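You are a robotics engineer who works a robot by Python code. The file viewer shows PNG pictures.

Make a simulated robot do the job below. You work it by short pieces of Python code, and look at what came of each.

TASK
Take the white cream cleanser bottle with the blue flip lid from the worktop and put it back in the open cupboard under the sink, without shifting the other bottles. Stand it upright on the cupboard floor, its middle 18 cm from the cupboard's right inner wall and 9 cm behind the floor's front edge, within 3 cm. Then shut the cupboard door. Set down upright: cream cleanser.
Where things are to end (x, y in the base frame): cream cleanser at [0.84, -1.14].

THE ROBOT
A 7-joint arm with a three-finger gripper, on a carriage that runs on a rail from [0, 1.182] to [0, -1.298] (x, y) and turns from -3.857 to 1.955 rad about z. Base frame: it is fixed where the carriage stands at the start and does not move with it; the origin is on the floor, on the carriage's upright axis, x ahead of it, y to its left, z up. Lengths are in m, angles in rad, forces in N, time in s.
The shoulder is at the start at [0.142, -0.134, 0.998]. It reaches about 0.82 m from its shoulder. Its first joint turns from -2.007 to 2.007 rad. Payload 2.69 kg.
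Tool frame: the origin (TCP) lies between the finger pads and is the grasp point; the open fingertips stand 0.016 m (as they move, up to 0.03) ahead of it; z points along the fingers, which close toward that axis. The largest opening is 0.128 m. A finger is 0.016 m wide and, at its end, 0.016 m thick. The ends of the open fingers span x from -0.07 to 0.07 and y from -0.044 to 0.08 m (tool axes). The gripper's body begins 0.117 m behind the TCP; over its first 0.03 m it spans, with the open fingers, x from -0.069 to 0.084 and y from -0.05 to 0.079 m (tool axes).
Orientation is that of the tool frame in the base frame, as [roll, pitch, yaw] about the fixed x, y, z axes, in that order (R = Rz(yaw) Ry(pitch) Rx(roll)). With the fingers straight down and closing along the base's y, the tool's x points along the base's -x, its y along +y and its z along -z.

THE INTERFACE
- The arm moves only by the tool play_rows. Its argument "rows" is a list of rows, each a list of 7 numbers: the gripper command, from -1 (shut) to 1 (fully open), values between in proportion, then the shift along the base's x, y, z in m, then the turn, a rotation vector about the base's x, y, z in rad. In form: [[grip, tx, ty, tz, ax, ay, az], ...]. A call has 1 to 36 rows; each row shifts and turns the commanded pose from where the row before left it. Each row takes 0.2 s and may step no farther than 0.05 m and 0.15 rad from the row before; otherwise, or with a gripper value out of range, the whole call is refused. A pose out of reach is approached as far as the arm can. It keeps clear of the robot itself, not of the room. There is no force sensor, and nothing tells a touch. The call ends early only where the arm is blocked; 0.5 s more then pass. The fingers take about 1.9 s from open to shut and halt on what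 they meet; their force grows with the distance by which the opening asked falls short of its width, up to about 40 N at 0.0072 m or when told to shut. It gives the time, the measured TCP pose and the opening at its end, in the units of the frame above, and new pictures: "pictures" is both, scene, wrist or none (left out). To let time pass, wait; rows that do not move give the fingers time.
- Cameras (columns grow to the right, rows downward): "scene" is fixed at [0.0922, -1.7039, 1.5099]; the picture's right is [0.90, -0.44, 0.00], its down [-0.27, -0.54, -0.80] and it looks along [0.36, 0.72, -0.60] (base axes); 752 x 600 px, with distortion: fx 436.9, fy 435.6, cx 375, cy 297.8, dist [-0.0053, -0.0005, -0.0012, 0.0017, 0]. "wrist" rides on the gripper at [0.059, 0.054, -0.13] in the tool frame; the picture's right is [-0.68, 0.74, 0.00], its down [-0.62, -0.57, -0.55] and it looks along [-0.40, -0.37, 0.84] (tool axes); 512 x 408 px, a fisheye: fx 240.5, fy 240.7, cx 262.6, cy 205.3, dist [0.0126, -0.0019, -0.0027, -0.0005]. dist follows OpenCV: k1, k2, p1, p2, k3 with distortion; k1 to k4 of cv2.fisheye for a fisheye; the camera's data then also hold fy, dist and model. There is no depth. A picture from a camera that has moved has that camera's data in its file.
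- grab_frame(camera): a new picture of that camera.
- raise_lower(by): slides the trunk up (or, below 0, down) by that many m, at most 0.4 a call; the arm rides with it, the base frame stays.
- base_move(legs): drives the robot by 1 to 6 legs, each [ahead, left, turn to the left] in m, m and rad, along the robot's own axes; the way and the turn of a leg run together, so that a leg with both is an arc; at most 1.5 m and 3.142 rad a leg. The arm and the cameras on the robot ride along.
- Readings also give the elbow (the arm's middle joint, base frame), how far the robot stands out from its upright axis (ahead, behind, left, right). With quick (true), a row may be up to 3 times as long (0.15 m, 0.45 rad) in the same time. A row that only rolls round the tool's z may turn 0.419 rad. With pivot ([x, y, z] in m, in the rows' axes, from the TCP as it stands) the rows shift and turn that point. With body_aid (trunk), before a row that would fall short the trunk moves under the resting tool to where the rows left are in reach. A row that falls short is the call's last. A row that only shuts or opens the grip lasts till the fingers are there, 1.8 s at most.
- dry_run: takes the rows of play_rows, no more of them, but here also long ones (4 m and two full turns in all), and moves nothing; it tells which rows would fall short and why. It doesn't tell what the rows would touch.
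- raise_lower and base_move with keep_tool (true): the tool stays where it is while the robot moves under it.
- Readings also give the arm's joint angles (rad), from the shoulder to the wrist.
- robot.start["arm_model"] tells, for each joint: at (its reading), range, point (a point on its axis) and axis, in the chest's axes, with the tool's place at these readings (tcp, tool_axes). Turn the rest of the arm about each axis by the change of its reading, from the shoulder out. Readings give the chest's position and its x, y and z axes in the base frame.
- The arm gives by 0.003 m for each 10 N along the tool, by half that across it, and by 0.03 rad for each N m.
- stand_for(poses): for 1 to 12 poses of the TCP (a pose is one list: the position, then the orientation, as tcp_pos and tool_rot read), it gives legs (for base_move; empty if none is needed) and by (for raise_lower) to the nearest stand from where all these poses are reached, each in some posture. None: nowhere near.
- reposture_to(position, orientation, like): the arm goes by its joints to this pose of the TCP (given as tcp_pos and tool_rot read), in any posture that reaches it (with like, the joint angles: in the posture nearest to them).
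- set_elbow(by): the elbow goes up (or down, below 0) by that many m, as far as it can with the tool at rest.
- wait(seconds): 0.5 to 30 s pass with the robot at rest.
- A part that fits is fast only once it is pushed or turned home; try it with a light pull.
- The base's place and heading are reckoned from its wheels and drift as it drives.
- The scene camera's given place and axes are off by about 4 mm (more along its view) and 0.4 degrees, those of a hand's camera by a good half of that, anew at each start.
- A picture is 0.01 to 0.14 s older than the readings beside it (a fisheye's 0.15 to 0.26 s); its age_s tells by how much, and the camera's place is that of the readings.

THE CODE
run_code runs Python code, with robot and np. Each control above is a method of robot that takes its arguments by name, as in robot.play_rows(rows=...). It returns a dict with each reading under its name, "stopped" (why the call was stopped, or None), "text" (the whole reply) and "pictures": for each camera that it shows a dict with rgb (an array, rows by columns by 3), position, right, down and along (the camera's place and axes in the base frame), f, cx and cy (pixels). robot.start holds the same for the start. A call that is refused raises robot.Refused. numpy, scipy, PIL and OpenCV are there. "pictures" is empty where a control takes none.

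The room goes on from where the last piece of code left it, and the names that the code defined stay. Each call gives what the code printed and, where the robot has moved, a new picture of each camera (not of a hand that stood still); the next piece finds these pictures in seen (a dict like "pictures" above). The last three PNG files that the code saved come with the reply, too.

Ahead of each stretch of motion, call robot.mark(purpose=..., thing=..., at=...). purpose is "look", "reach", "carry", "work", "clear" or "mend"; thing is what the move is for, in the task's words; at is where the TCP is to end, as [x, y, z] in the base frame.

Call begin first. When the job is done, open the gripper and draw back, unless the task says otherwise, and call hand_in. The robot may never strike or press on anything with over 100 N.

Request:
begin()

```text
The code runs in /workdir/runs/start0.
time_s: 0.0
tcp_pos: [0.323, -0.2454, 1.167]
tool_rot: [3.141, 0.002, 3.14]
width: 0.128
joint angles: [1.018, -0.463, -0.042, 1.122, -1.293, 2.861, -1.848]
elbow: [0.161, -0.144, 1.3054]
trunk travel left (down, up): [-0.635, 0.355]
robot x, y, heading: [-0.0004, 0.001, -0.001]
stands out: [0.403, 0.219, 1.392, 1.509]
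chest position: [0.0004, 0.0001, 1.017]
chest axes: [[1.0, 0.0, 0.0], [0.0, 1.0, 0.0], [0.0, 0.0, 1.0]]
at 0 s; pictures: scene, wrist
```

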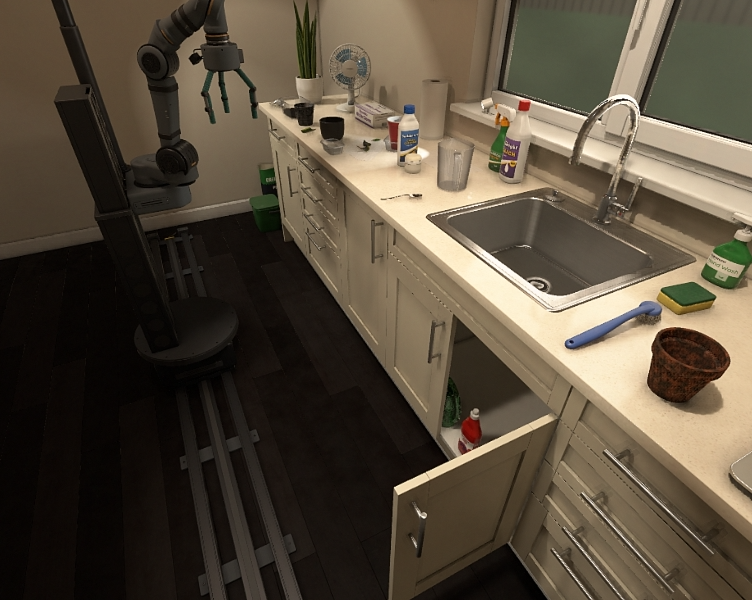

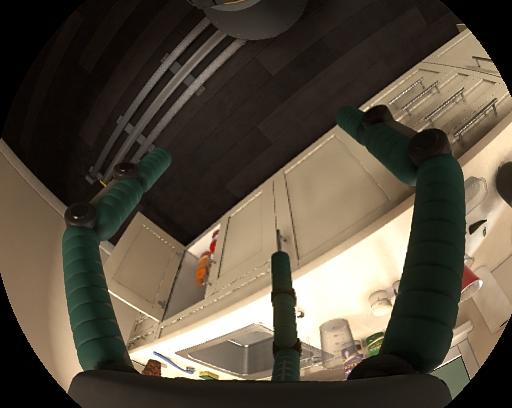

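```python
import json, cv2
from PIL import Image
s=robot.start
for k,v in s.items():
    if k not in('pictures',): print(k, v)
for c,p in s['pictures'].items():
    print(c,{k:(v if k!='rgb' else v.shape) for k,v in p.items()})
def crop(rgb,box,sc,name,gam=1.0):
    im=Image.fromarray((255*(np.asarray(rgb)/255.)**gam).astype(np.uint8)).crop(box)
    im=im.resize((int(im.width*sc),int(im.height*sc)),Image.BICUBIC); im.save(name)
S0=s['pictures']['scene'];W0=s['pictures']['wrist']
crop(S0['rgb'],(340,60,560,220),5,'a.png')
crop(S0['rgb'],(370,280,610,600),3.5,'b.png',0.7)
crop(W0['rgb'],(0,0,512,408),2.4,'c.png',0.7)
```

```text
stopped None
text time_s: 0.0
tcp_pos: [0.323, -0.2454, 1.167]
tool_rot: [3.141, 0.002, 3.14]
width: 0.128
joint angles: [1.018, -0.463, -0.042, 1.122, -1.293, 2.861, -1.848]
elbow: [0.161, -0.144, 1.3054]
trunk travel left (down, up): [-0.635, 0.355]
robot x, y, heading: [-0.0004, 0.001, -0.001]
stands out: [0.403, 0.219, 1.392, 1.509]
chest position: [0.0004, 0.0001, 1.017]
chest axes: [[1.0, 0.0, 0.0], [0.0, 1.0, 0.0], [0.0, 0.0, 1.0]]
time_s 0.0
tcp_pos [0.323, -0.2454, 1.167]
tool_rot [3.141, 0.002, 3.14]
width 0.128
joint angles [1.018, -0.463, -0.042, 1.122, -1.293, 2.861, -1.848]
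elbow [0.161, -0.144, 1.3054]
trunk travel left (down, up) [-0.635, 0.355]
robot x, y, heading [-0.0004, 0.001, -0.001]
stands out [0.403, 0.219, 1.392, 1.509]
chest position [0.0004, 0.0001, 1.017]
chest axes [[1.0, 0.0, 0.0], [0.0, 1.0, 0.0], [0.0, 0.0, 1.0]]
arm_model {'at': [1.0177, -0.46304, -0.04171, 1.12172, -1.29399, 2.8599, -1.84865], 'range': [[-1.95477, 1.95477], [-2.35619, 2.35619], [-0.31416, 2.70526], [0.03491, 2.56563], [-2.86234, 2.86234], [-2.86234, 2.86234], [-3.00197, 3.00197]], 'point': [[0.06, 0.0, -0.1], [0.1425, -0.1336, -0.02], [0.1425, -0.1336, 0.0], [0.1621, -0.1458, 0.2884], [0.204, -0.1717, 0.3545], [0.3228, -0.2453, 0.4292], [0.3229, -0.2454, 0.3592]], 'axis': [[0.0, 0.0, -1.0], [0.0, 0.0, -1.0], [0.5267, 0.85, 0.0], [0.5267, 0.85, 0.0], [0.7497, -0.4646, 0.4713], [0.8333, -0.2379, -0.4989], [0.0014, -0.0002, -1.0]], 'slides': [False, False, False, False, False, False, False], 'tcp': [0.3232, -0.2454, 0.1492], 'tool_axes': [[-1.0, 0.0004, -0.0014], [0.0004, 1.0, -0.0002], [0.0014, -0.0002, -1.0]]}
scene {'position': array([ 0.0922, -1.7039,  1.5099]), 'right': array([ 0.8959, -0.4442,  0.    ]), 'down': array([-0.2654, -0.5353, -0.8019]), 'along': array([ 0.3562,  0.7184, -0.5975]), 'f': 436.9, 'cx': 375.0, 'cy': 297.8, 'fy': 435.6, 'dist': array([-0.0053, -0.0005, -0.0012,  0.0017,  0.    ]), 'model': 'radial', 'age_s': 0.039, 'rgb': (600, 752, 3)}
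wrist {'position': array([ 0.2646, -0.1914,  1.2963]), 'right': array([6.771e-01, 7.359e-01, 3.000e-04]), 'down': array([ 0.6148, -0.566 ,  0.5493]), 'along': array([ 0.4044, -0.3717, -0.8357]), 'f': 240.5, 'cx': 262.6, 'cy': 205.3, 'fy': 240.7, 'dist': array([ 0.0126, -0.0019, -0.0027, -0.0005]), 'model': 'fisheye', 'age_s': 0.227, 'rgb': (408, 512, 3)}
at 0 s; pictures: a.png, b.png, c.png
```

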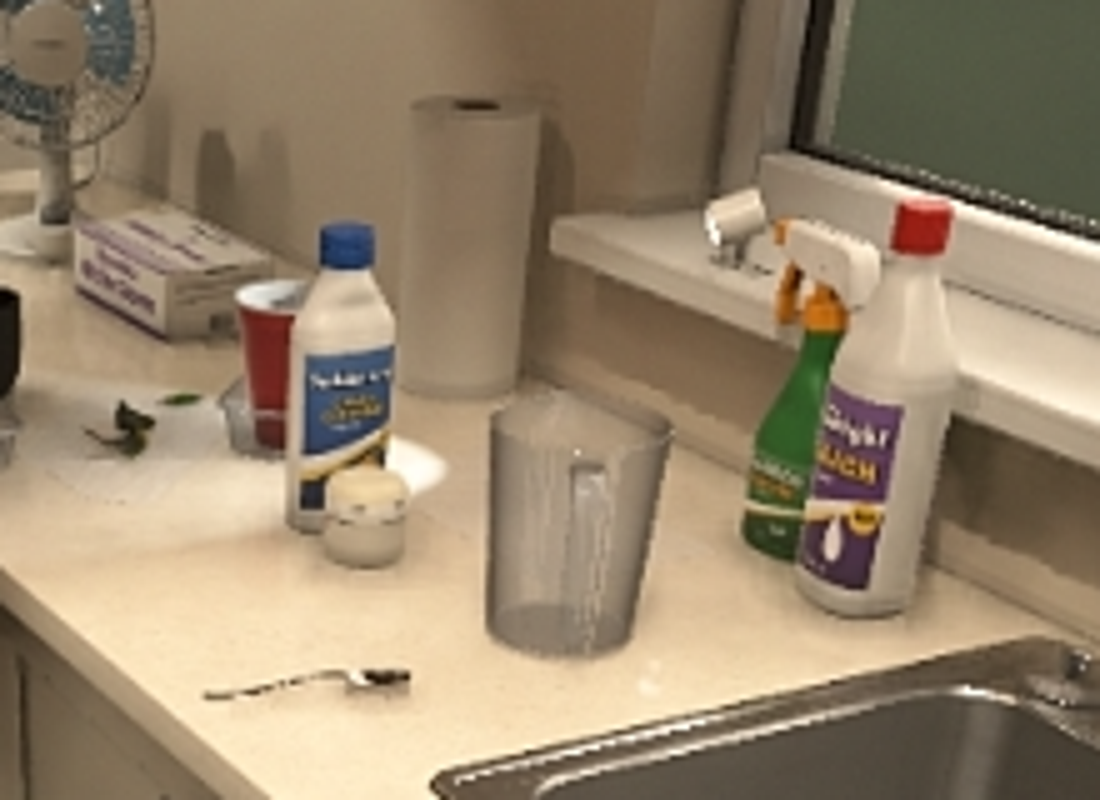

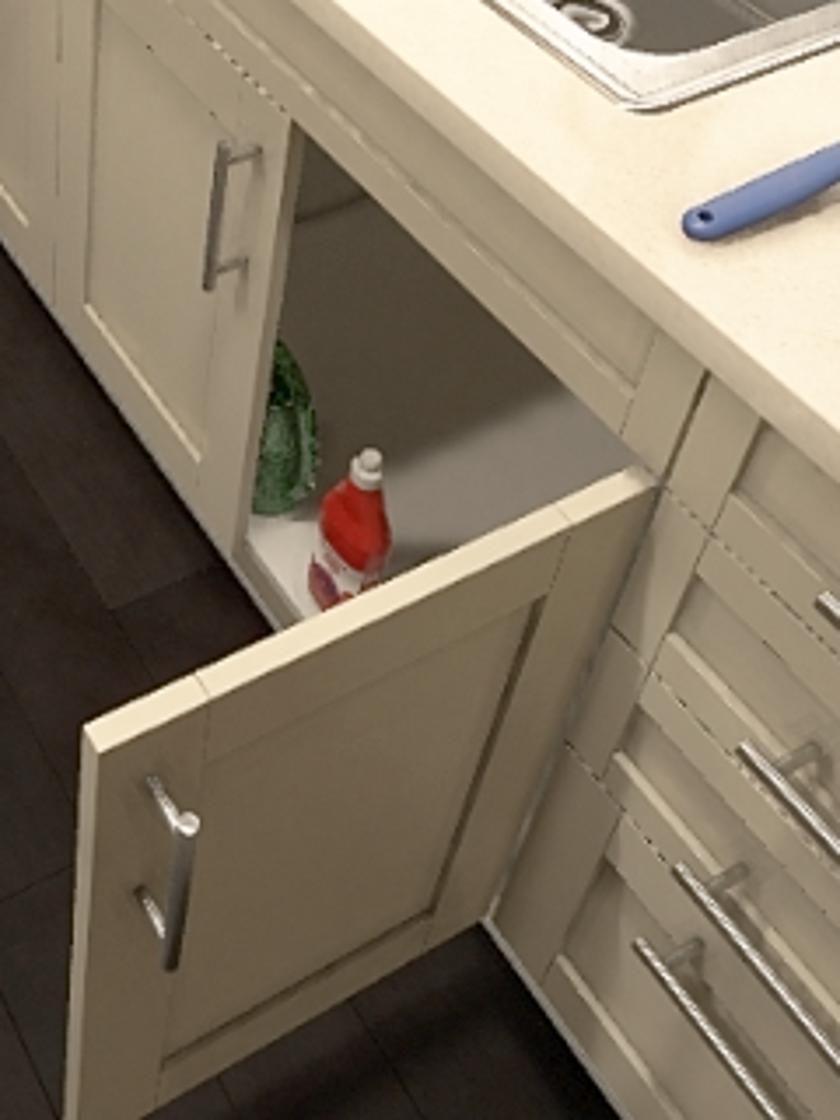

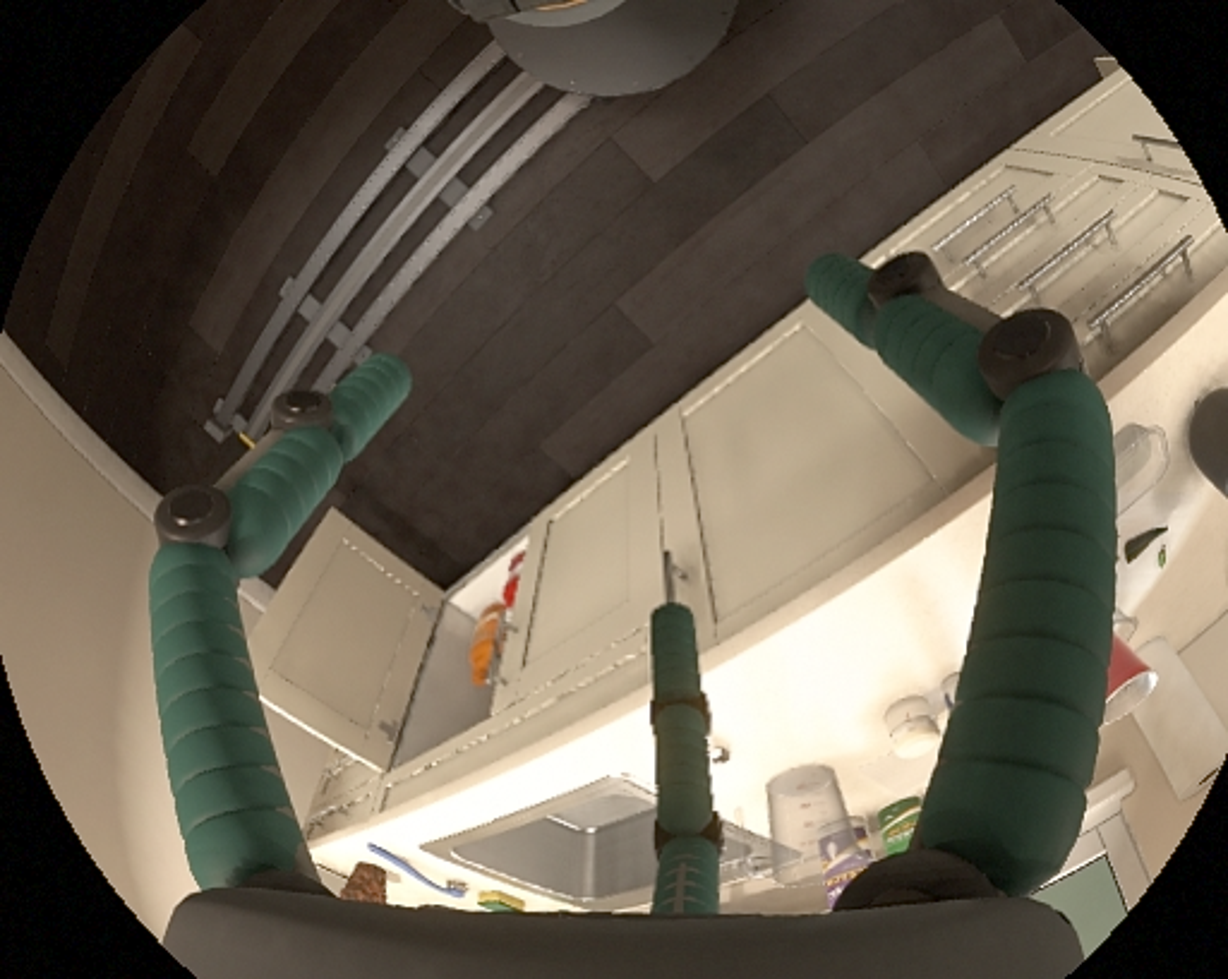

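```python
from scipy.spatial.transform import Rotation as Rot
from PIL import ImageDraw
def K(c): return np.array([[c['f'],0,c['cx']],[0,c['fy'],c['cy']],[0,0,1.]])
def RC(c):
    M=np.array([c['right'],c['down'],c['along']],float).T
    u,_,vt=np.linalg.svd(M); return u@vt
def ray(c,uv):
    p=np.array(uv,float).reshape(1,1,2)
    if c['model']=='fisheye':
        x=(uv[0]-c['cx'])/c['f']; y=(uv[1]-c['cy'])/c['fy']; td=np.hypot(x,y); t=td; k=c['dist']
        for _ in range(30): t=td/(1+k[0]*t**2+k[1]*t**4+k[2]*t**6+k[3]*t**8)
        d=np.array([np.sin(t)*x/max(td,1e-9),np.sin(t)*y/max(td,1e-9),np.cos(t)])
    else:
        q=cv2.undistortPoints(p,K(c),np.array(c['dist'])).ravel(); d=np.array([q[0],q[1],1])
    d=RC(c)@d; return np.array(c['position'],float),d/np.linalg.norm(d)
def proj(c,P):
    P=np.atleast_2d(np.array(P,float)); q=(P-c['position'])@RC(c)
    if c['model']=='fisheye':
        r=np.hypot(q[:,0],q[:,1]); t=np.arctan2(r,q[:,2]); k=c['dist']
        td=t*(1+k[0]*t**2+k[1]*t**4+k[2]*t**6+k[3]*t**8)
        o=np.c_[c['cx']+c['f']*td*q[:,0]/r,c['cy']+c['fy']*td*q[:,1]/r]
    else:
        o=cv2.projectPoints(q,np.zeros(3),np.zeros(3),K(c),np.array(c['dist']))[0].reshape(-1,2)
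    return o if len(o)>1 else o[0]
def onpl(c,uv,ax,val):
    o,d=ray(c,uv); return o+d*(val-o[ax])/d[ax]
def tri(*obs):
    A=np.zeros((3,3));b=np.zeros(3)
    for c,uv in obs:
        o,d=ray(c,uv);M=np.eye(3)-np.outer(d,d);A+=M;b+=M@o
    P=np.linalg.solve(A,b)
    return P,[np.round(proj(c,P)-uv,1) for c,uv in obs]
def zoom(c,box,sc,name,gam=1.0,pts=None,lines=None,step=10):
    rgb=c['rgb']
    im=Image.fromarray((255*(np.asarray(rgb)/255.)**gam).astype(np.uint8)).crop(box)
    im=im.resize((int(im.width*sc),int(im.height*sc)),Image.BICUBIC); d=ImageDraw.Draw(im)
    f=lambda u,v:((u-box[0]+.5)*sc,(v-box[1]+.5)*sc)
    for u in range(-(-box[0]//step)*step,box[2],step):
        x,_=f(u,0); d.line([(x,0),(x,8)],fill=(0,255,255)); d.text((x+2,8),str(u),fill=(0,255,255))
    for v in range(-(-box[1]//step)*step,box[3],step):
        _,y=f(0,v); d.line([(0,y),(8,y)],fill=(0,255,255)); d.text((10,y-5),str(v),fill=(0,255,255))
    for P in (pts if pts is not None else []):
        x,y=f(*proj(c,P)); d.ellipse([x-3,y-3,x+3,y+3],outline=(255,0,255))
    for L in (lines or []):
        L=np.array(L,float); Q=np.concatenate([np.linspace(L[i],L[i+1],12) for i in range(len(L)-1)])
        d.line([f(*q) for q in proj(c,Q)],fill=(0,255,0))
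    im.save(name)
np.set_printoptions(precision=4,suppress=True)
zoom(W0,(90,190,240,350),7,'a.png',0.9)
zoom(W0,(260,250,420,390),7,'b.png',1.6)
zoom(S0,(380,95,480,205),9,'c.png',1.0)
```

```text
at 0 s; pictures: a.png, b.png, c.png
```

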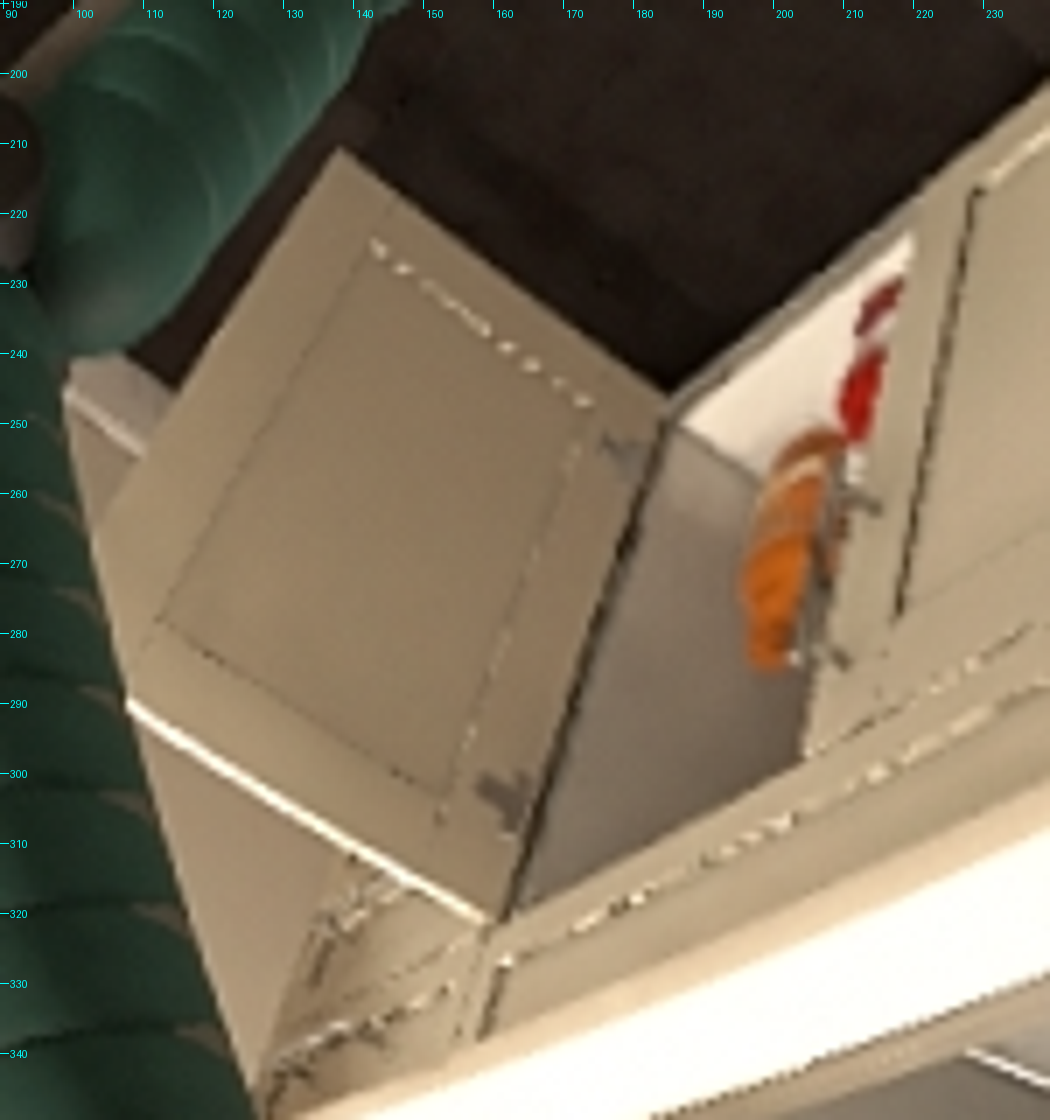

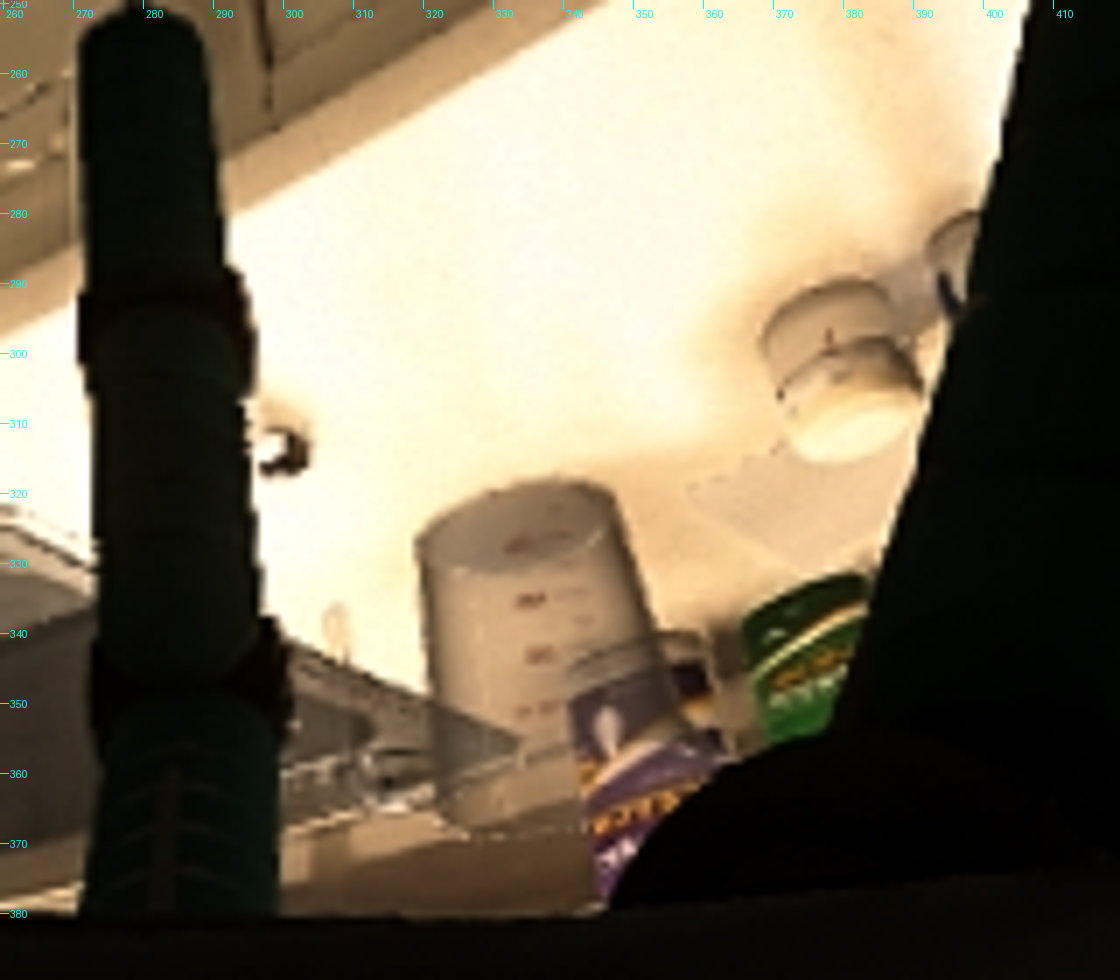

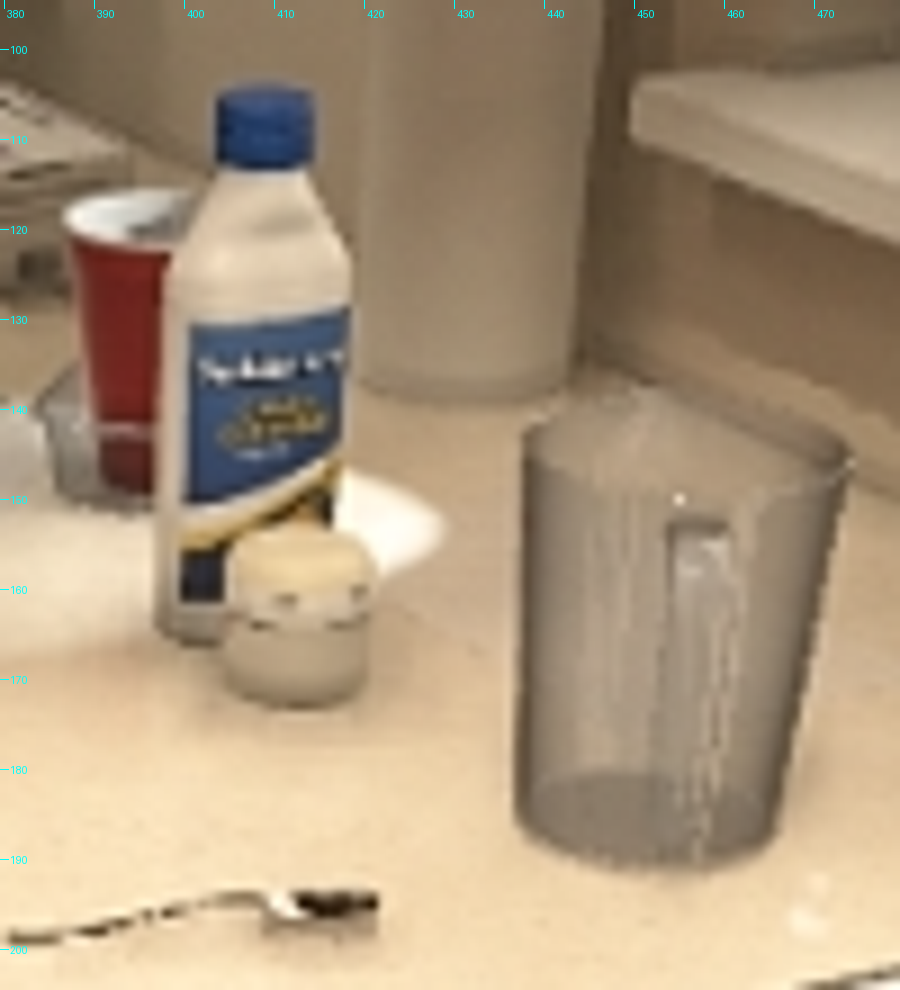

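```python
print('jug base',tri((S0,(451.3,185.5)),(W0,(333,324.5))))
print('timer top',tri((S0,(413,156.5)),(W0,(381.5,310))))
print('spoon',tri((S0,(421,195)),(W0,(303,314))))
print('door top hinge',tri((S0,(370+640/3.5,280+470/3.5)),(W0,(159.5,321))))
print('left door top corner',tri((S0,(370+291/3.5-.5,280+120/3.5-.5)),(W0,(204.5,298))))
print('door bottom hinge',tri((S0,(370+483/3.5,280+920/3.5)),(W0,(184,246))))
zoom(S0,(380,300,600,600),3.6,'a.png',0.7,step=20)
zoom(S0,(410,170,710,330),4,'b.png',1.2,step=20)
zoom(W0,(130,300,310,390),6,'c.png',1.5)
```

```text
jug base (array([ 0.9758, -0.5168,  0.9108]), [array([-0.5,  0.9]), array([0.5, 0.9])])
timer top (array([ 0.9276, -0.3314,  0.9652]), [array([-0.2,  0.5]), array([0.3, 0.5])])
spoon (array([ 0.835 , -0.5438,  0.9118]), [array([-0.8,  1.4]), array([0.8, 1.5])])
door top hinge (array([ 0.711 , -1.3259,  0.7282]), [array([-1.7,  1.5]), array([0.5, 0.8])])
left door top corner (array([ 0.7176, -0.9343,  0.7297]), [array([-0.7,  0.7]), array([0.4, 0.6])])
door bottom hinge (array([ 0.7152, -1.3353,  0.1308]), [array([-1.6,  1.1]), array([0.5, 0.7])])
at 0 s; pictures: a.png, b.png, c.png
```

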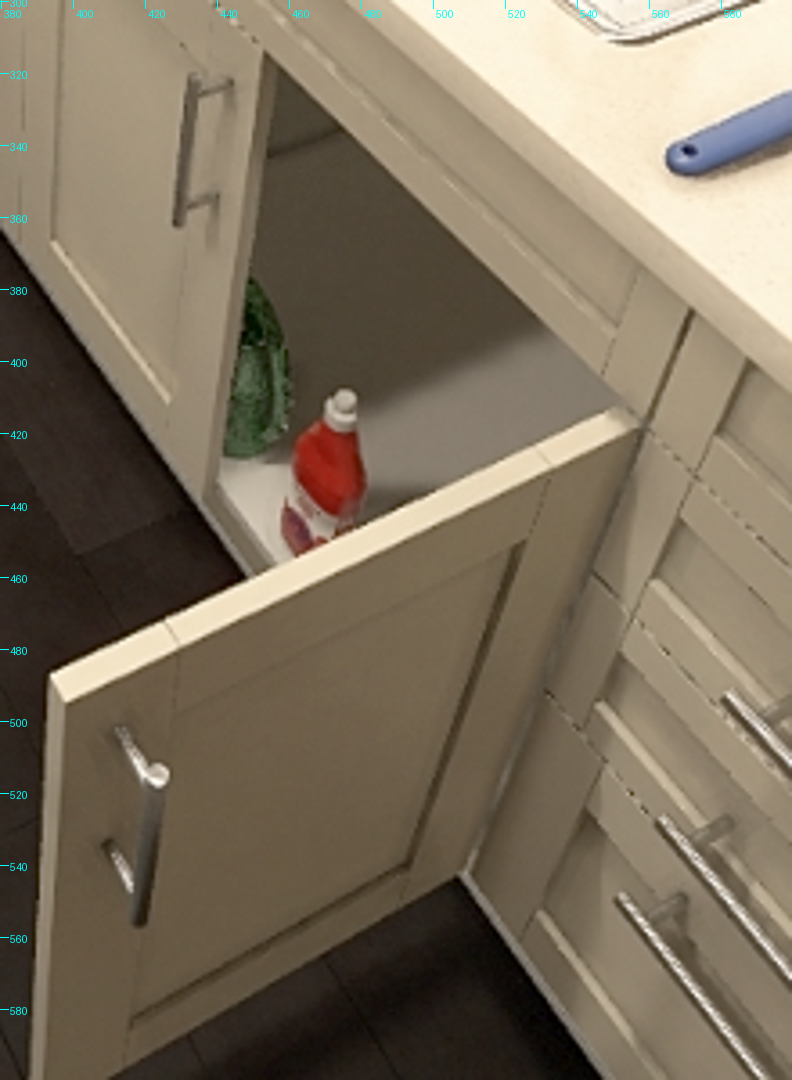

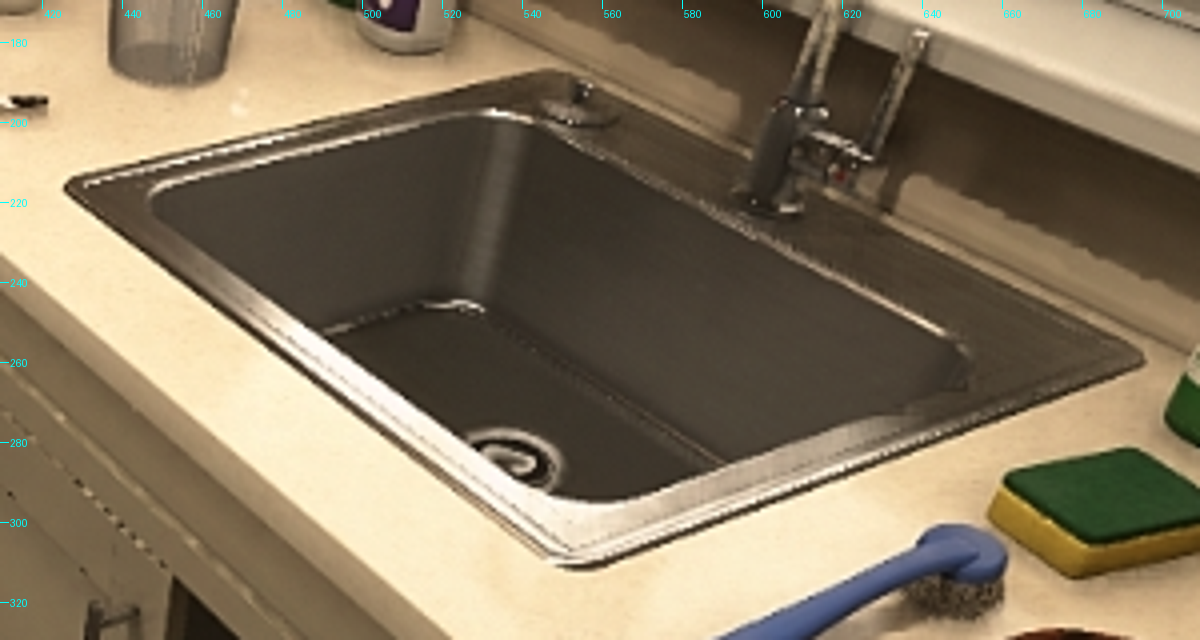

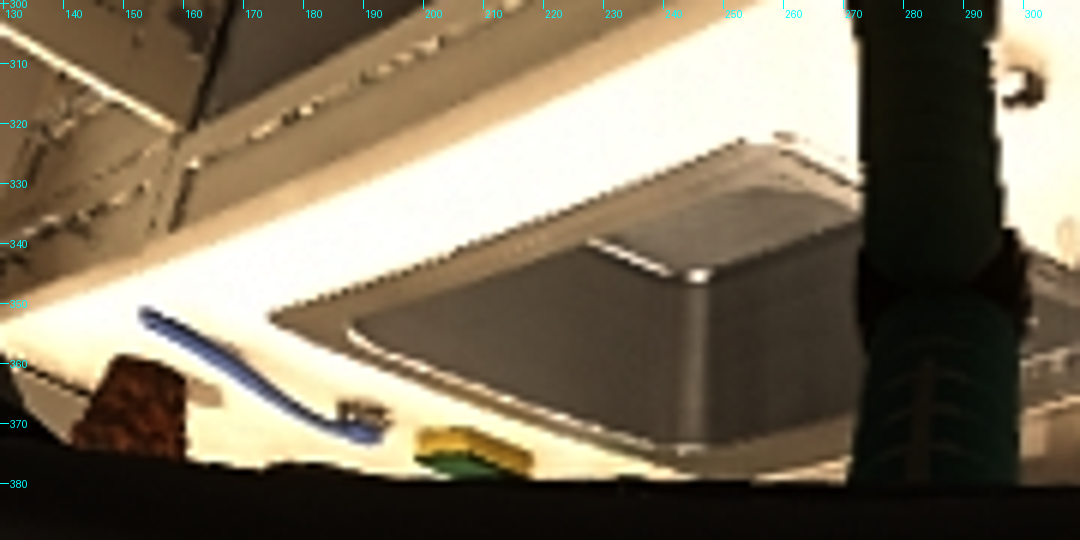

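```python
print('sink c1',tri((S0,(426,215.5)),(W0,(257,321))))
print('sink c2',tri((S0,(553,311)),(W0,(174.5,352.5))))
print('brush',tri((S0,(565,346)),(W0,(152.5,351.5))))
zt=0.905
for uv in [(410,233),(522,329),(380,205),(300,140),(640,425)]: print('edge',onpl(S0,uv,2,zt))
print('bottle base front-left',onpl(S0,(400,166),2,zt), onpl(W0,(396,280.5),2,zt),onpl(W0,(391.5,286),2,zt))
print('timer base',onpl(S0,(412.5,173),2,zt),onpl(W0,(375,290.5),2,zt))
for y in [-0.22,-0.25,-0.28,-0.31]:
    print(y,'cap top',onpl(S0,(409.3,105.5),1,y),'capL/R',onpl(S0,(403.5,110),1,y),onpl(S0,(414.3,110),1,y),'shoulder',onpl(S0,(397.8,126),1,y),onpl(S0,(418.5,124),1,y))
print('door top outer', [onpl(S0,uv,2,0.725) for uv in [(393.3,486.8),(397.5,494.5),(550,412.5),(557,418.5)]])
print('door bottom outer W', onpl(W0,(138,210.5),2,0.125))
print('floor front W',[onpl(W0,uv,0,0.75) for uv in [(186.5,251),(219.5,222.5)]])
print('floor front S',[onpl(S0,uv,0,0.75) for uv in [(440,433),(455,456)]])
print('red top',tri((S0,(475.5,410)),(W0,(211.5,258))))
print('red cap base',tri((S0,(474.5,417)),(W0,(211.5,252.5))))
for z in(0.14,0.15,0.16): print(z,'orange base',onpl(W0,(206,251),2,z),onpl(W0,(200,256),2,z),'corner',onpl(W0,(186.5,251),2,z),'red',onpl(W0,(216,229),2,z),onpl(S0,(462,454),2,z),'green',onpl(S0,(448,426),2,z))
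```

```text
sink c1 (array([ 0.7711, -0.6782,  0.9093]), [array([-1.1,  1.6]), array([0.8, 1.5])])
sink c2 (array([ 0.7751, -1.2023,  0.9077]), [array([-1.4,  1.7]), array([0.4, 0.9])])
brush (array([ 0.7084, -1.3011,  0.9137]), [array([-1.4,  1.5]), array([0.4, 0.8])])
edge [ 0.6833 -0.7396  0.905 ]
edge [ 0.6817 -1.2138  0.905 ]
edge [ 0.6916 -0.5312  0.905 ]
edge [0.6798 0.2444 0.905 ]
edge [ 0.6894 -1.4915  0.905 ]
bottle base front-left [ 0.9228 -0.2474  0.905 ] [ 0.9151 -0.2557  0.905 ] [ 0.9299 -0.2768  0.905 ]
timer base [ 0.9288 -0.3335  0.905 ] [ 0.9036 -0.3246  0.905 ]
-0.22 cap top [ 0.9687 -0.22    1.1166] capL/R [ 0.9447 -0.22    1.1035] [ 0.9912 -0.22    1.0985] shoulder [ 0.9228 -0.22    1.0491] [ 1.0131 -0.22    1.0455]
-0.25 cap top [ 0.9509 -0.25    1.1246] capL/R [ 0.9275 -0.25    1.1117] [ 0.973  -0.25    1.1068] shoulder [ 0.906  -0.25    1.0584] [ 0.9945 -0.25    1.0549]
-0.28 cap top [ 0.9332 -0.28    1.1325] capL/R [ 0.9103 -0.28    1.1199] [ 0.9548 -0.28    1.1151] shoulder [ 0.8892 -0.28    1.0677] [ 0.9759 -0.28    1.0643]
-0.31 cap top [ 0.9155 -0.31    1.1405] capL/R [ 0.893  -0.31    1.1281] [ 0.9366 -0.31    1.1235] shoulder [ 0.8724 -0.31    1.077 ] [ 0.9572 -0.31    1.0736]
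door top outer [array([ 0.3229, -1.3165,  0.725 ]), array([ 0.3226, -1.3335,  0.725 ]), array([ 0.7179, -1.3164,  0.725 ]), array([ 0.7197, -1.3355,  0.725 ])]
door bottom outer W [ 0.3135 -1.3346  0.125 ]
floor front W [array([ 0.75  , -1.3596,  0.1297]), array([ 0.75  , -1.0045,  0.1112])]
floor front S [array([ 0.75  , -0.9183,  0.1413]), array([ 0.75  , -1.017 ,  0.1292])]
red top (array([ 0.775 , -1.0378,  0.3874]), [array([-1.3,  1. ]), array([0.5, 0.8])])
red cap base (array([ 0.7718, -1.0389,  0.3512]), [array([-2.5,  1.8]), array([1. , 1.5])])
0.14 orange base [ 0.8369 -1.2407  0.14  ] [ 0.8396 -1.3129  0.14  ] corner [ 0.7457 -1.3493  0.14  ] red [ 0.7572 -1.0401  0.14  ] [ 0.7717 -1.0267  0.14  ] green [ 0.7948 -0.9046  0.14  ]
0.15 orange base [ 0.832  -1.2316  0.15  ] [ 0.8346 -1.3032  0.15  ] corner [ 0.7416 -1.3393  0.15  ] red [ 0.7529 -1.0327  0.15  ] [ 0.7667 -1.0317  0.15  ] green [ 0.7897 -0.9104  0.15  ]
0.16 orange base [ 0.827  -1.2225  0.16  ] [ 0.8296 -1.2935  0.16  ] corner [ 0.7374 -1.3293  0.16  ] red [ 0.7487 -1.0254  0.16  ] [ 0.7618 -1.0366  0.16  ] green [ 0.7845 -0.9163  0.16  ]
at 0 s; pictures: none, as the robot has not moved
```

```python
AM=s['arm_model']; q0=np.array(AM['at']); PT=np.array(AM['point']); AX=np.array(AM['axis']); AX/=np.linalg.norm(AX,axis=1)[:,None]; RG=np.array(AM['range'])
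T0=np.array(AM['tcp']); R0=np.array(AM['tool_axes']).T
def fk(q,chest=np.zeros(3),head=0):
    R=Rot.from_euler('z',head).as_matrix();t=np.array(chest,float);pts=[]
    for i in range(7):
        pts.append(R@PT[i]+t)
        Ri=Rot.from_rotvec(AX[i]*(q[i]-q0[i])).as_matrix()
        t=t+R@(PT[i]-Ri@PT[i]); R=R@Ri
    return R@T0+t,R@R0,np.array(pts)
def toolR(pitch,yaw=0,up=True,roll=0):
    z=np.array([np.cos(pitch)*np.cos(yaw),np.cos(pitch)*np.sin(yaw),-np.sin(pitch)])
    x=np.array([np.sin(pitch)*np.cos(yaw),np.sin(pitch)*np.sin(yaw),np.cos(pitch)])*(1 if up else -1)
    return np.c_[x,np.cross(z,x),z]@Rot.from_euler('z',roll).as_matrix()
def eul(R): return Rot.from_matrix(R).as_euler('xyz')
def Rof(r): return Rot.from_euler('xyz',r['tool_rot']).as_matrix()
def seg(p0,R0_,p1,R1,g,dp=0.04,da=0.12,n=None):
    rv=Rot.from_matrix(R1@R0_.T).as_rotvec(); d=np.array(p1)-np.array(p0)
    n=n or max(1,int(np.ceil(max(np.linalg.norm(d)/dp,np.linalg.norm(rv)/da))))
    return [[g,*(d/n),*(rv/n)] for _ in range(n)]
def L(rows): return [[float(x) for x in r] for r in rows]
p0=np.array(s['tcp_pos']);Rs=Rof(s)
for up in(False,True):
  for pit in (0.2,0.4):
    Rg=toolR(pit,0,up); pg=np.array([0.945,-0.26,1.04]); pp=pg-0.22*Rg[:,2]
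    rows=seg(p0,Rs,pp,Rg,1)+seg(pp,Rg,pg,Rg,1)
    r=robot.dry_run(rows=L(rows)); print(up,pit,len(rows),r['text'])
    print(robot.stand_for(poses=L([[*pp,*eul(Rg)],[*pg,*eul(Rg)]]))['text'])
```

```text
False 0.2 18 every row is in reach
legs: [[0.0, -0.0747, 0.0], [0.0, 0.0, 0.262]]
by: 0.1
False 0.4 17 would fall short: row 17 (row 17: the arm is stretched; short by 0.023 m and 0.0 rad; the last pose is in reach with the trunk moved by 0.1 m; with body_aid the robot looks for a place from which the rows are in reach)
legs: [[0.0, -0.1501, 0.0], [0.0, 0.0, 0.524]]
by: 0.1
True 0.2 33 would fall short: row 1, 2, 3, 4, 6, 8 (row 1: joint 6 at its end (1 is at the shoulder); short by 0.008 m and 0.052 rad; another posture of the arm reaches the last pose; with body_aid the robot looks for a place from which the rows are in reach)
legs: [[0.0, -0.0747, 0.0], [0.0, 0.0, 0.262]]
by: 0.1
True 0.4 33 would fall short: row 1, 2, 3, 4, 5, 6, 7, 8, 9, 11, 33 (row 1: joint 6 at its end (1 is at the shoulder); short by 0.008 m and 0.052 rad; the last pose is in reach with the trunk moved by 0.1 m; with body_aid the robot looks for a place from which the rows are in reach)
legs: [[0.0, -0.1501, 0.0], [0.0, 0.0, 0.524]]
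by: 0.1
at 0 s; pictures: scene, wrist
```

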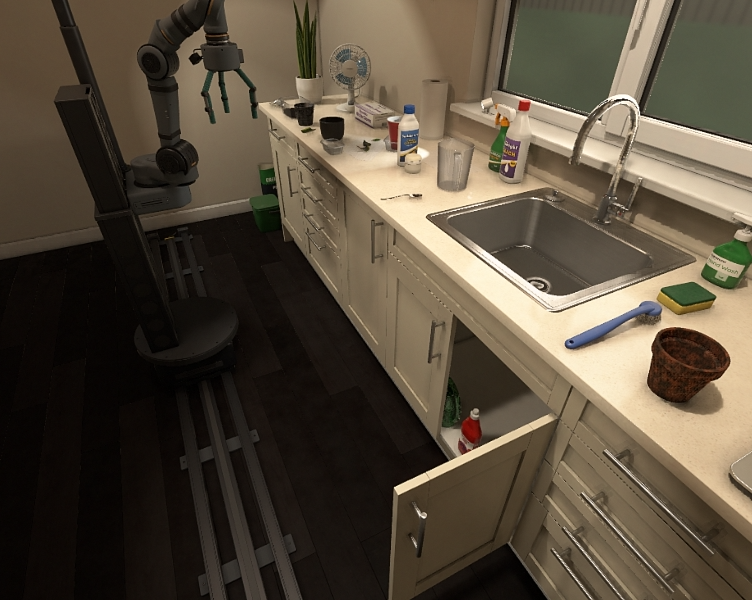

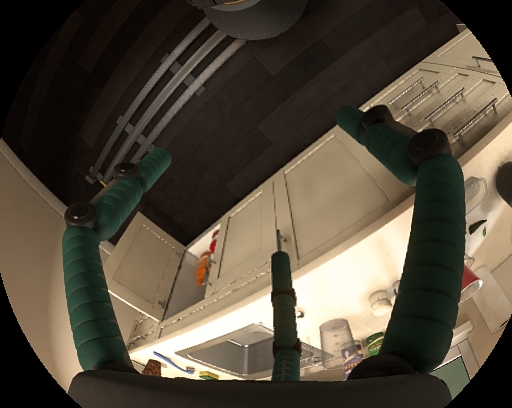

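```python
CT={'position':np.array([0.059,0.054,-0.13]),'right':Rs.T@W0['right'],'down':Rs.T@W0['down'],'along':Rs.T@W0['along'],**{k:W0[k] for k in('f','fy','cx','cy','dist','model')}}
CT['position']=Rs.T@(W0['position']-p0); print(CT)
def onrad(uv,ang):
    o,d=ray(CT,uv); n=np.array([-np.sin(ang),np.cos(ang),0]); P=o+d*(-o@n)/(d@n); return np.round([P@np.array([np.cos(ang),np.sin(ang),0]),P[2]],4)
for nm,uv in [('tip',(160,157)),('k2',(127,178)),('k1',(82,228)),('base',(100,370)),('outer',(63,240))]: print('left',nm,onrad(uv,np.radians(-30)))
for nm,uv in [('tip',(346,115)),('k2',(375,125)),('k1',(432,158)),('base',(412,365)),('outer',(463,180))]: print('right',nm,onrad(uv,np.radians(90)))
for a in(90,-30,210): print(a,proj(CT,[0.072*np.cos(np.radians(a)),0.072*np.sin(np.radians(a)),0.008]))
zoom(S0,(130,0,290,140),7,'a.png',0.6)
zoom(S0,(435,370,505,470),10,'b.png',0.7)
```

```text
{'position': array([ 0.0582,  0.054 , -0.1294]), 'right': array([-0.6759,  0.737 ,  0.0015]), 'down': array([-0.6168, -0.5647, -0.5484]), 'along': array([-0.4033, -0.3716,  0.8363]), 'f': 240.5, 'fy': 240.7, 'cx': 262.6, 'cy': 205.3, 'dist': array([ 0.0126, -0.0019, -0.0027, -0.0005]), 'model': 'fisheye'}
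left tip [0.0746 0.0186]
left k2 [ 0.0819 -0.0172]
left k1 [ 0.0822 -0.0641]
left base [ 0.0482 -0.1161]
left outer [ 0.0863 -0.0741]
right tip [0.0739 0.0227]
right k2 [ 0.0789 -0.0142]
right k1 [ 0.0815 -0.0619]
right base [ 0.0444 -0.117 ]
right outer [ 0.0822 -0.0791]
90 [351.0853 122.1718]
-30 [157.6835 164.0435]
210 [280.9875 264.9034]
at 0 s; pictures: a.png, b.png
```

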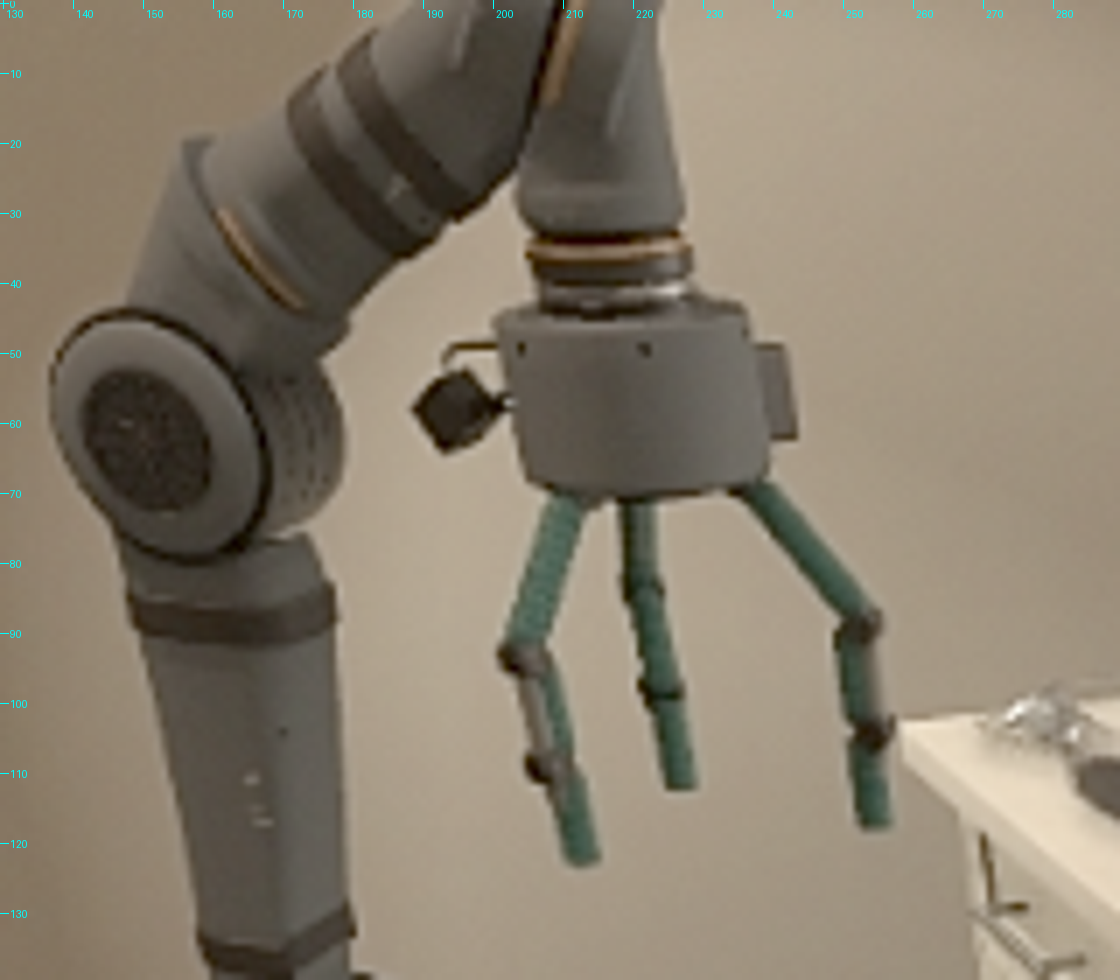

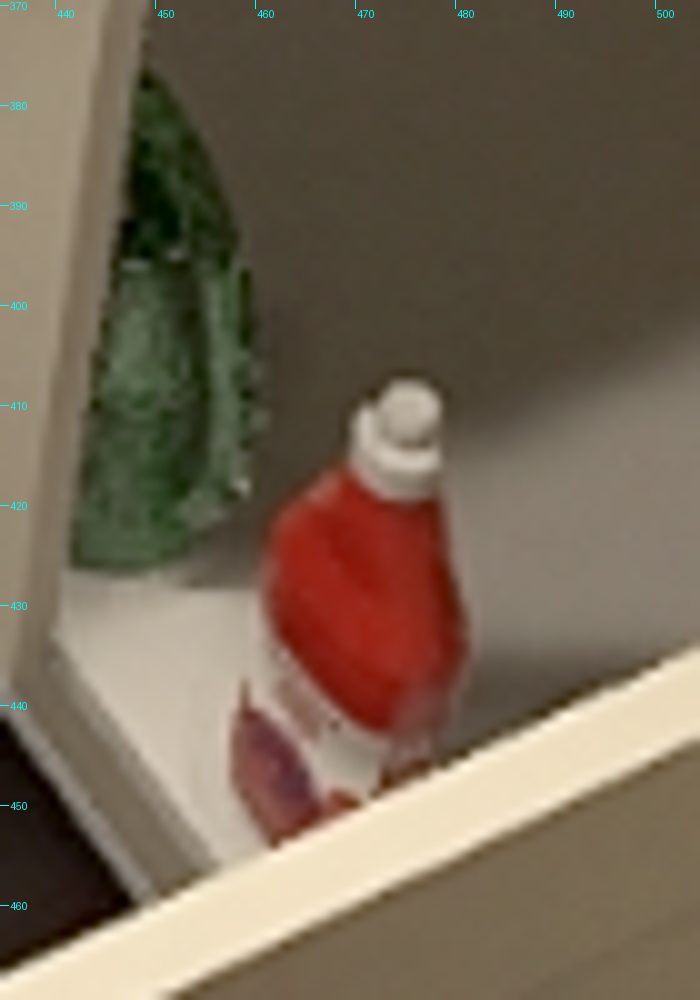

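```python
from scipy.optimize import least_squares
def ik(p,R,q,chest,head=0,w=0.01):
    f=lambda x:np.r_[(fk(x,chest,head)[0]-p),0.3*Rot.from_matrix(fk(x,chest,head)[1]@R.T).as_rotvec(),w*0.1*(x-q)]
    r=least_squares(f,np.clip(q,RG[:,0]+1e-4,RG[:,1]-1e-4),bounds=(RG[:,0],RG[:,1])); return r.x,np.linalg.norm(r.fun[:6])
def rows_from(poses,g):
    out=[]
    for i in range(1,len(poses)):
        gi=g[i-1] if np.ndim(g) else g
        out.append([gi,*(poses[i][0]-poses[i-1][0]),*Rot.from_matrix(poses[i][1]@poses[i-1][1].T).as_rotvec()])
    return L(out)
def sim(poses,q,chest,head=0,every=3):
    for i,(p,R) in enumerate(poses):
        q,e=ik(p,R,q,chest,head)
        if i%every==0 or i==len(poses)-1 or e>0.003: print(i,np.round(p,3),np.round(q,2),round(e,4),'elbow',np.round(fk(q,chest,head)[2][3],2))
    return q
pit=0.25; Rg=toolR(pit,0,True); pg=np.array([0.95,-0.245,1.02]); pp=pg-0.17*Rg[:,2]+[0,0,0.02]
for sg in(1,-1):
    n=26
    poses=[(p0,Rs)]+[(p0+(pp-p0)*t,toolR(np.pi/2+(pit-np.pi/2)*t,0,False,sg*np.pi*t)) for t in np.linspace(0,1,n+1)[1:]]
    poses+=[(pp+(pg-pp)*t,Rg) for t in np.linspace(0,1,6)[1:]]
    print(sg,robot.dry_run(rows=rows_from(poses,1))['text'])
    sim(poses,q0,[0,0,1.017])
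for uv in[(428,153),(394,150),(405,141),(335,150)]: print(uv,onpl(S0,uv,2,0.91))
print([onpl(S0,uv,2,0.14) for uv in[(457.5,448),(462.5,454.5),(440,433),(456,456)]], [onpl(S0,(475.5,410),0,x) for x in(0.78,0.79,0.80)])
```

```text
1 every row is in reach
0 [ 0.323 -0.245  1.167] [ 0.92 -0.29 -0.06  1.14 -1.3   2.86 -1.92] 0.0002 elbow [ 0.17 -0.13  1.31]
3 [ 0.376 -0.245  1.157] [ 0.76 -0.05 -0.08  1.22 -0.8   2.4  -1.22] 0.0 elbow [ 0.18 -0.12  1.31]
6 [ 0.43  -0.245  1.147] [ 0.62  0.15 -0.08  1.33 -0.48  2.06 -0.7 ] 0.0 elbow [ 0.2  -0.1   1.31]
9 [ 0.483 -0.245  1.138] [ 0.49  0.32 -0.07  1.43 -0.21  1.76 -0.25] 0.0 elbow [ 0.21 -0.08  1.31]
12 [ 0.536 -0.245  1.128] [ 0.37  0.46 -0.04  1.54  0.04  1.47  0.13] 0.0 elbow [ 0.22 -0.07  1.31]
15 [ 0.59  -0.245  1.118] [0.26 0.57 0.02 1.63 0.31 1.21 0.44] 0.0 elbow [ 0.24 -0.07  1.3 ]
18 [ 0.643 -0.245  1.108] [0.17 0.65 0.11 1.7  0.63 0.98 0.65] 0.0 elbow [ 0.26 -0.07  1.3 ]
21 [ 0.696 -0.245  1.098] [0.09 0.69 0.23 1.72 1.02 0.82 0.74] 0.0 elbow [ 0.29 -0.08  1.29]
24 [ 0.75  -0.245  1.089] [0.01 0.73 0.4  1.69 1.43 0.79 0.74] 0.0 elbow [ 0.32 -0.1   1.27]
27 [ 0.818 -0.245  1.07 ] [-0.02  0.66  0.62  1.5   1.69  0.77  0.79] 0.0 elbow [ 0.37 -0.11  1.23]
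30 [ 0.917 -0.245  1.032] [0.15 0.33 0.95 0.99 1.62 0.54 1.09] 0.0 elbow [ 0.44 -0.14  1.15]
31 [ 0.95  -0.245  1.02 ] [0.28 0.13 1.13 0.68 1.36 0.46 1.45] 0.0 elbow [ 0.46 -0.15  1.11]
-1 would fall short: row 21, 22, 23, 24, 25, 26 (row 21: the arm would meet the robot's body; short by 0.016 m and 0.122 rad; another posture of the arm reaches the last pose; with body_aid the robot looks for a place from which the rows are in reach)
0 [ 0.323 -0.245  1.167] [ 0.92 -0.29 -0.06  1.14 -1.3   2.86 -1.92] 0.0002 elbow [ 0.17 -0.13  1.31]
3 [ 0.376 -0.245  1.157] [ 0.89 -0.27 -0.07  1.21 -0.81  2.38 -1.85] 0.0 elbow [ 0.17 -0.13  1.31]
6 [ 0.43  -0.245  1.147] [ 0.89 -0.31 -0.07  1.31 -0.5   2.01 -1.94] 0.0 elbow [ 0.17 -0.13  1.31]
9 [ 0.483 -0.245  1.138] [ 0.91 -0.37 -0.07  1.43 -0.27  1.66 -2.12] 0.0 elbow [ 0.17 -0.13  1.31]
12 [ 0.536 -0.245  1.128] [ 0.94 -0.45 -0.04  1.54 -0.06  1.31 -2.36] 0.0 elbow [ 0.17 -0.14  1.31]
15 [ 0.59  -0.245  1.118] [ 0.99 -0.57  0.02  1.63  0.15  0.96 -2.66] 0.0 elbow [ 0.18 -0.15  1.3 ]
18 [ 0.643 -0.245  1.108] [ 1.16 -0.84  0.16  1.63  0.37  0.61 -3.  ] 0.0 elbow [ 0.2  -0.17  1.29]
21 [ 0.696 -0.245  1.098] [ 1.95 -1.77  0.8   0.74  0.08  0.66 -3.  ] 0.0111 elbow [ 0.23 -0.19  1.19]
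22 [ 0.714 -0.245  1.095] [ 1.89 -1.74  0.78  0.83  0.06  0.49 -3.  ] 0.0213 elbow [ 0.24 -0.18  1.2 ]
23 [ 0.732 -0.245  1.092] [ 1.79 -1.66  0.74  0.98  0.04  0.3  -3.  ] 0.0283 elbow [ 0.24 -0.18  1.2 ]
24 [ 0.75  -0.245  1.089] [ 1.69 -1.58  0.73  1.08  0.01  0.13 -3.  ] 0.0321 elbow [ 0.26 -0.18  1.21]
27 [ 0.818 -0.245  1.07 ] [ 1.26 -1.04  0.75  1.24 -0.82 -0.31 -2.23] 0.0 elbow [ 0.33 -0.2   1.2 ]
30 [ 0.917 -0.245  1.032] [ 0.74 -0.45  0.98  0.93 -1.21 -0.34 -1.85] 0.0 elbow [ 0.42 -0.18  1.15]
31 [ 0.95  -0.245  1.02 ] [ 0.48 -0.14  1.13  0.67 -1.57 -0.39 -1.45] 0.0 elbow [ 0.46 -0.17  1.11]
(428, 153) [ 1.0935 -0.178   0.91  ]
(394, 150) [ 0.9857 -0.0813  0.91  ]
(405, 141) [1.0878 0.0052 0.91  ]
(335, 150) [0.7631 0.03   0.91  ]
[array([ 0.7716, -0.9994,  0.14  ]), array([ 0.7721, -1.0292,  0.14  ]), array([ 0.7506, -0.9176,  0.14  ]), array([ 0.748, -1.024,  0.14 ])] [array([ 0.78  , -1.0377,  0.3896]), array([ 0.79  , -1.028 ,  0.3734]), array([ 0.8   , -1.0184,  0.3571])]
at 0 s; pictures: scene, wrist
```

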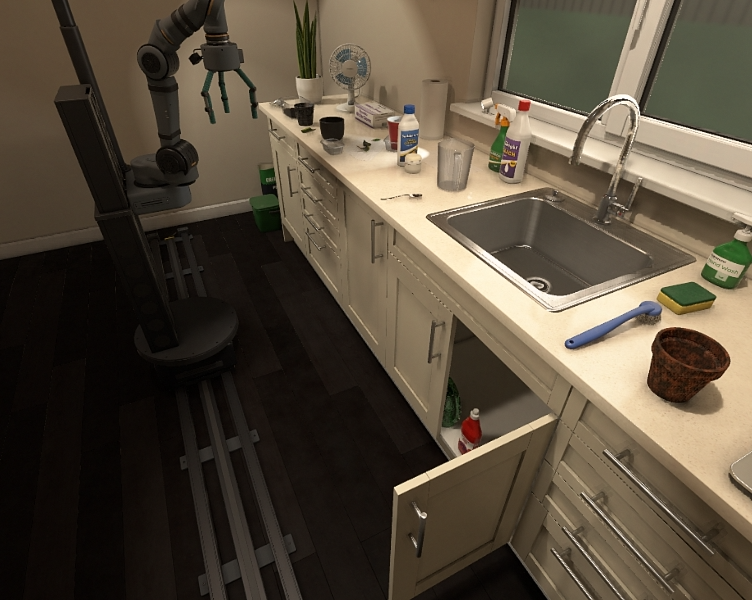

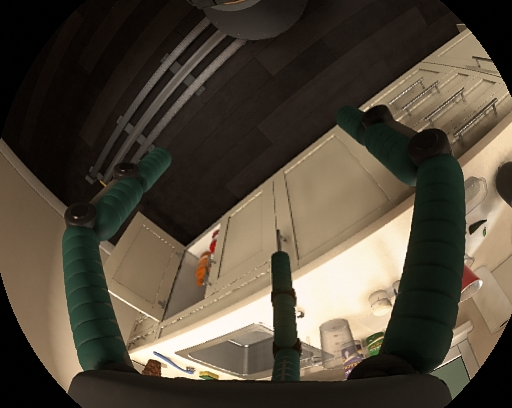

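```python
n=26
poses=[(p0,Rs)]+[(p0+(pp-p0)*t,toolR(np.pi/2+(pit-np.pi/2)*t,0,False,np.pi*t)) for t in np.linspace(0,1,n+1)[1:]]
robot.mark(purpose='reach',thing='cream cleanser',at=[float(x) for x in pp])
r=robot.play_rows(rows=rows_from(poses,1),pictures='both'); print(r['text'])
W1=robot.grab_frame(camera='wrist')['pictures']['wrist']; S1=r['pictures']['scene']
zoom(W1,(0,0,512,408),2.4,'a.png',1.0,step=50)
```

```text
time_s: 6.5
tcp_pos: [0.7867, -0.2457, 1.0804]
tool_rot: [3.131, -1.317, 0.011]
width: 0.128
joint angles: [0.159, 0.478, 0.471, 1.716, 1.77, 0.787, 0.679]
elbow: [0.3444, -0.1239, 1.2581]
joints allow a turn about the tool's z of: [2.443, -4.712]
trunk travel left (down, up): [-0.635, 0.355]
robot x, y, heading: [-0.0004, 0.001, -0.001]
stands out: [0.819, 0.218, 1.392, 1.509]
chest position: [0.0004, 0.0002, 1.017]
chest axes: [[1.0, 0.0, -0.0001], [0.0, 1.0, -0.0001], [0.0001, 0.0001, 1.0]]
at 6 s; pictures: scene, wrist, a.png
```

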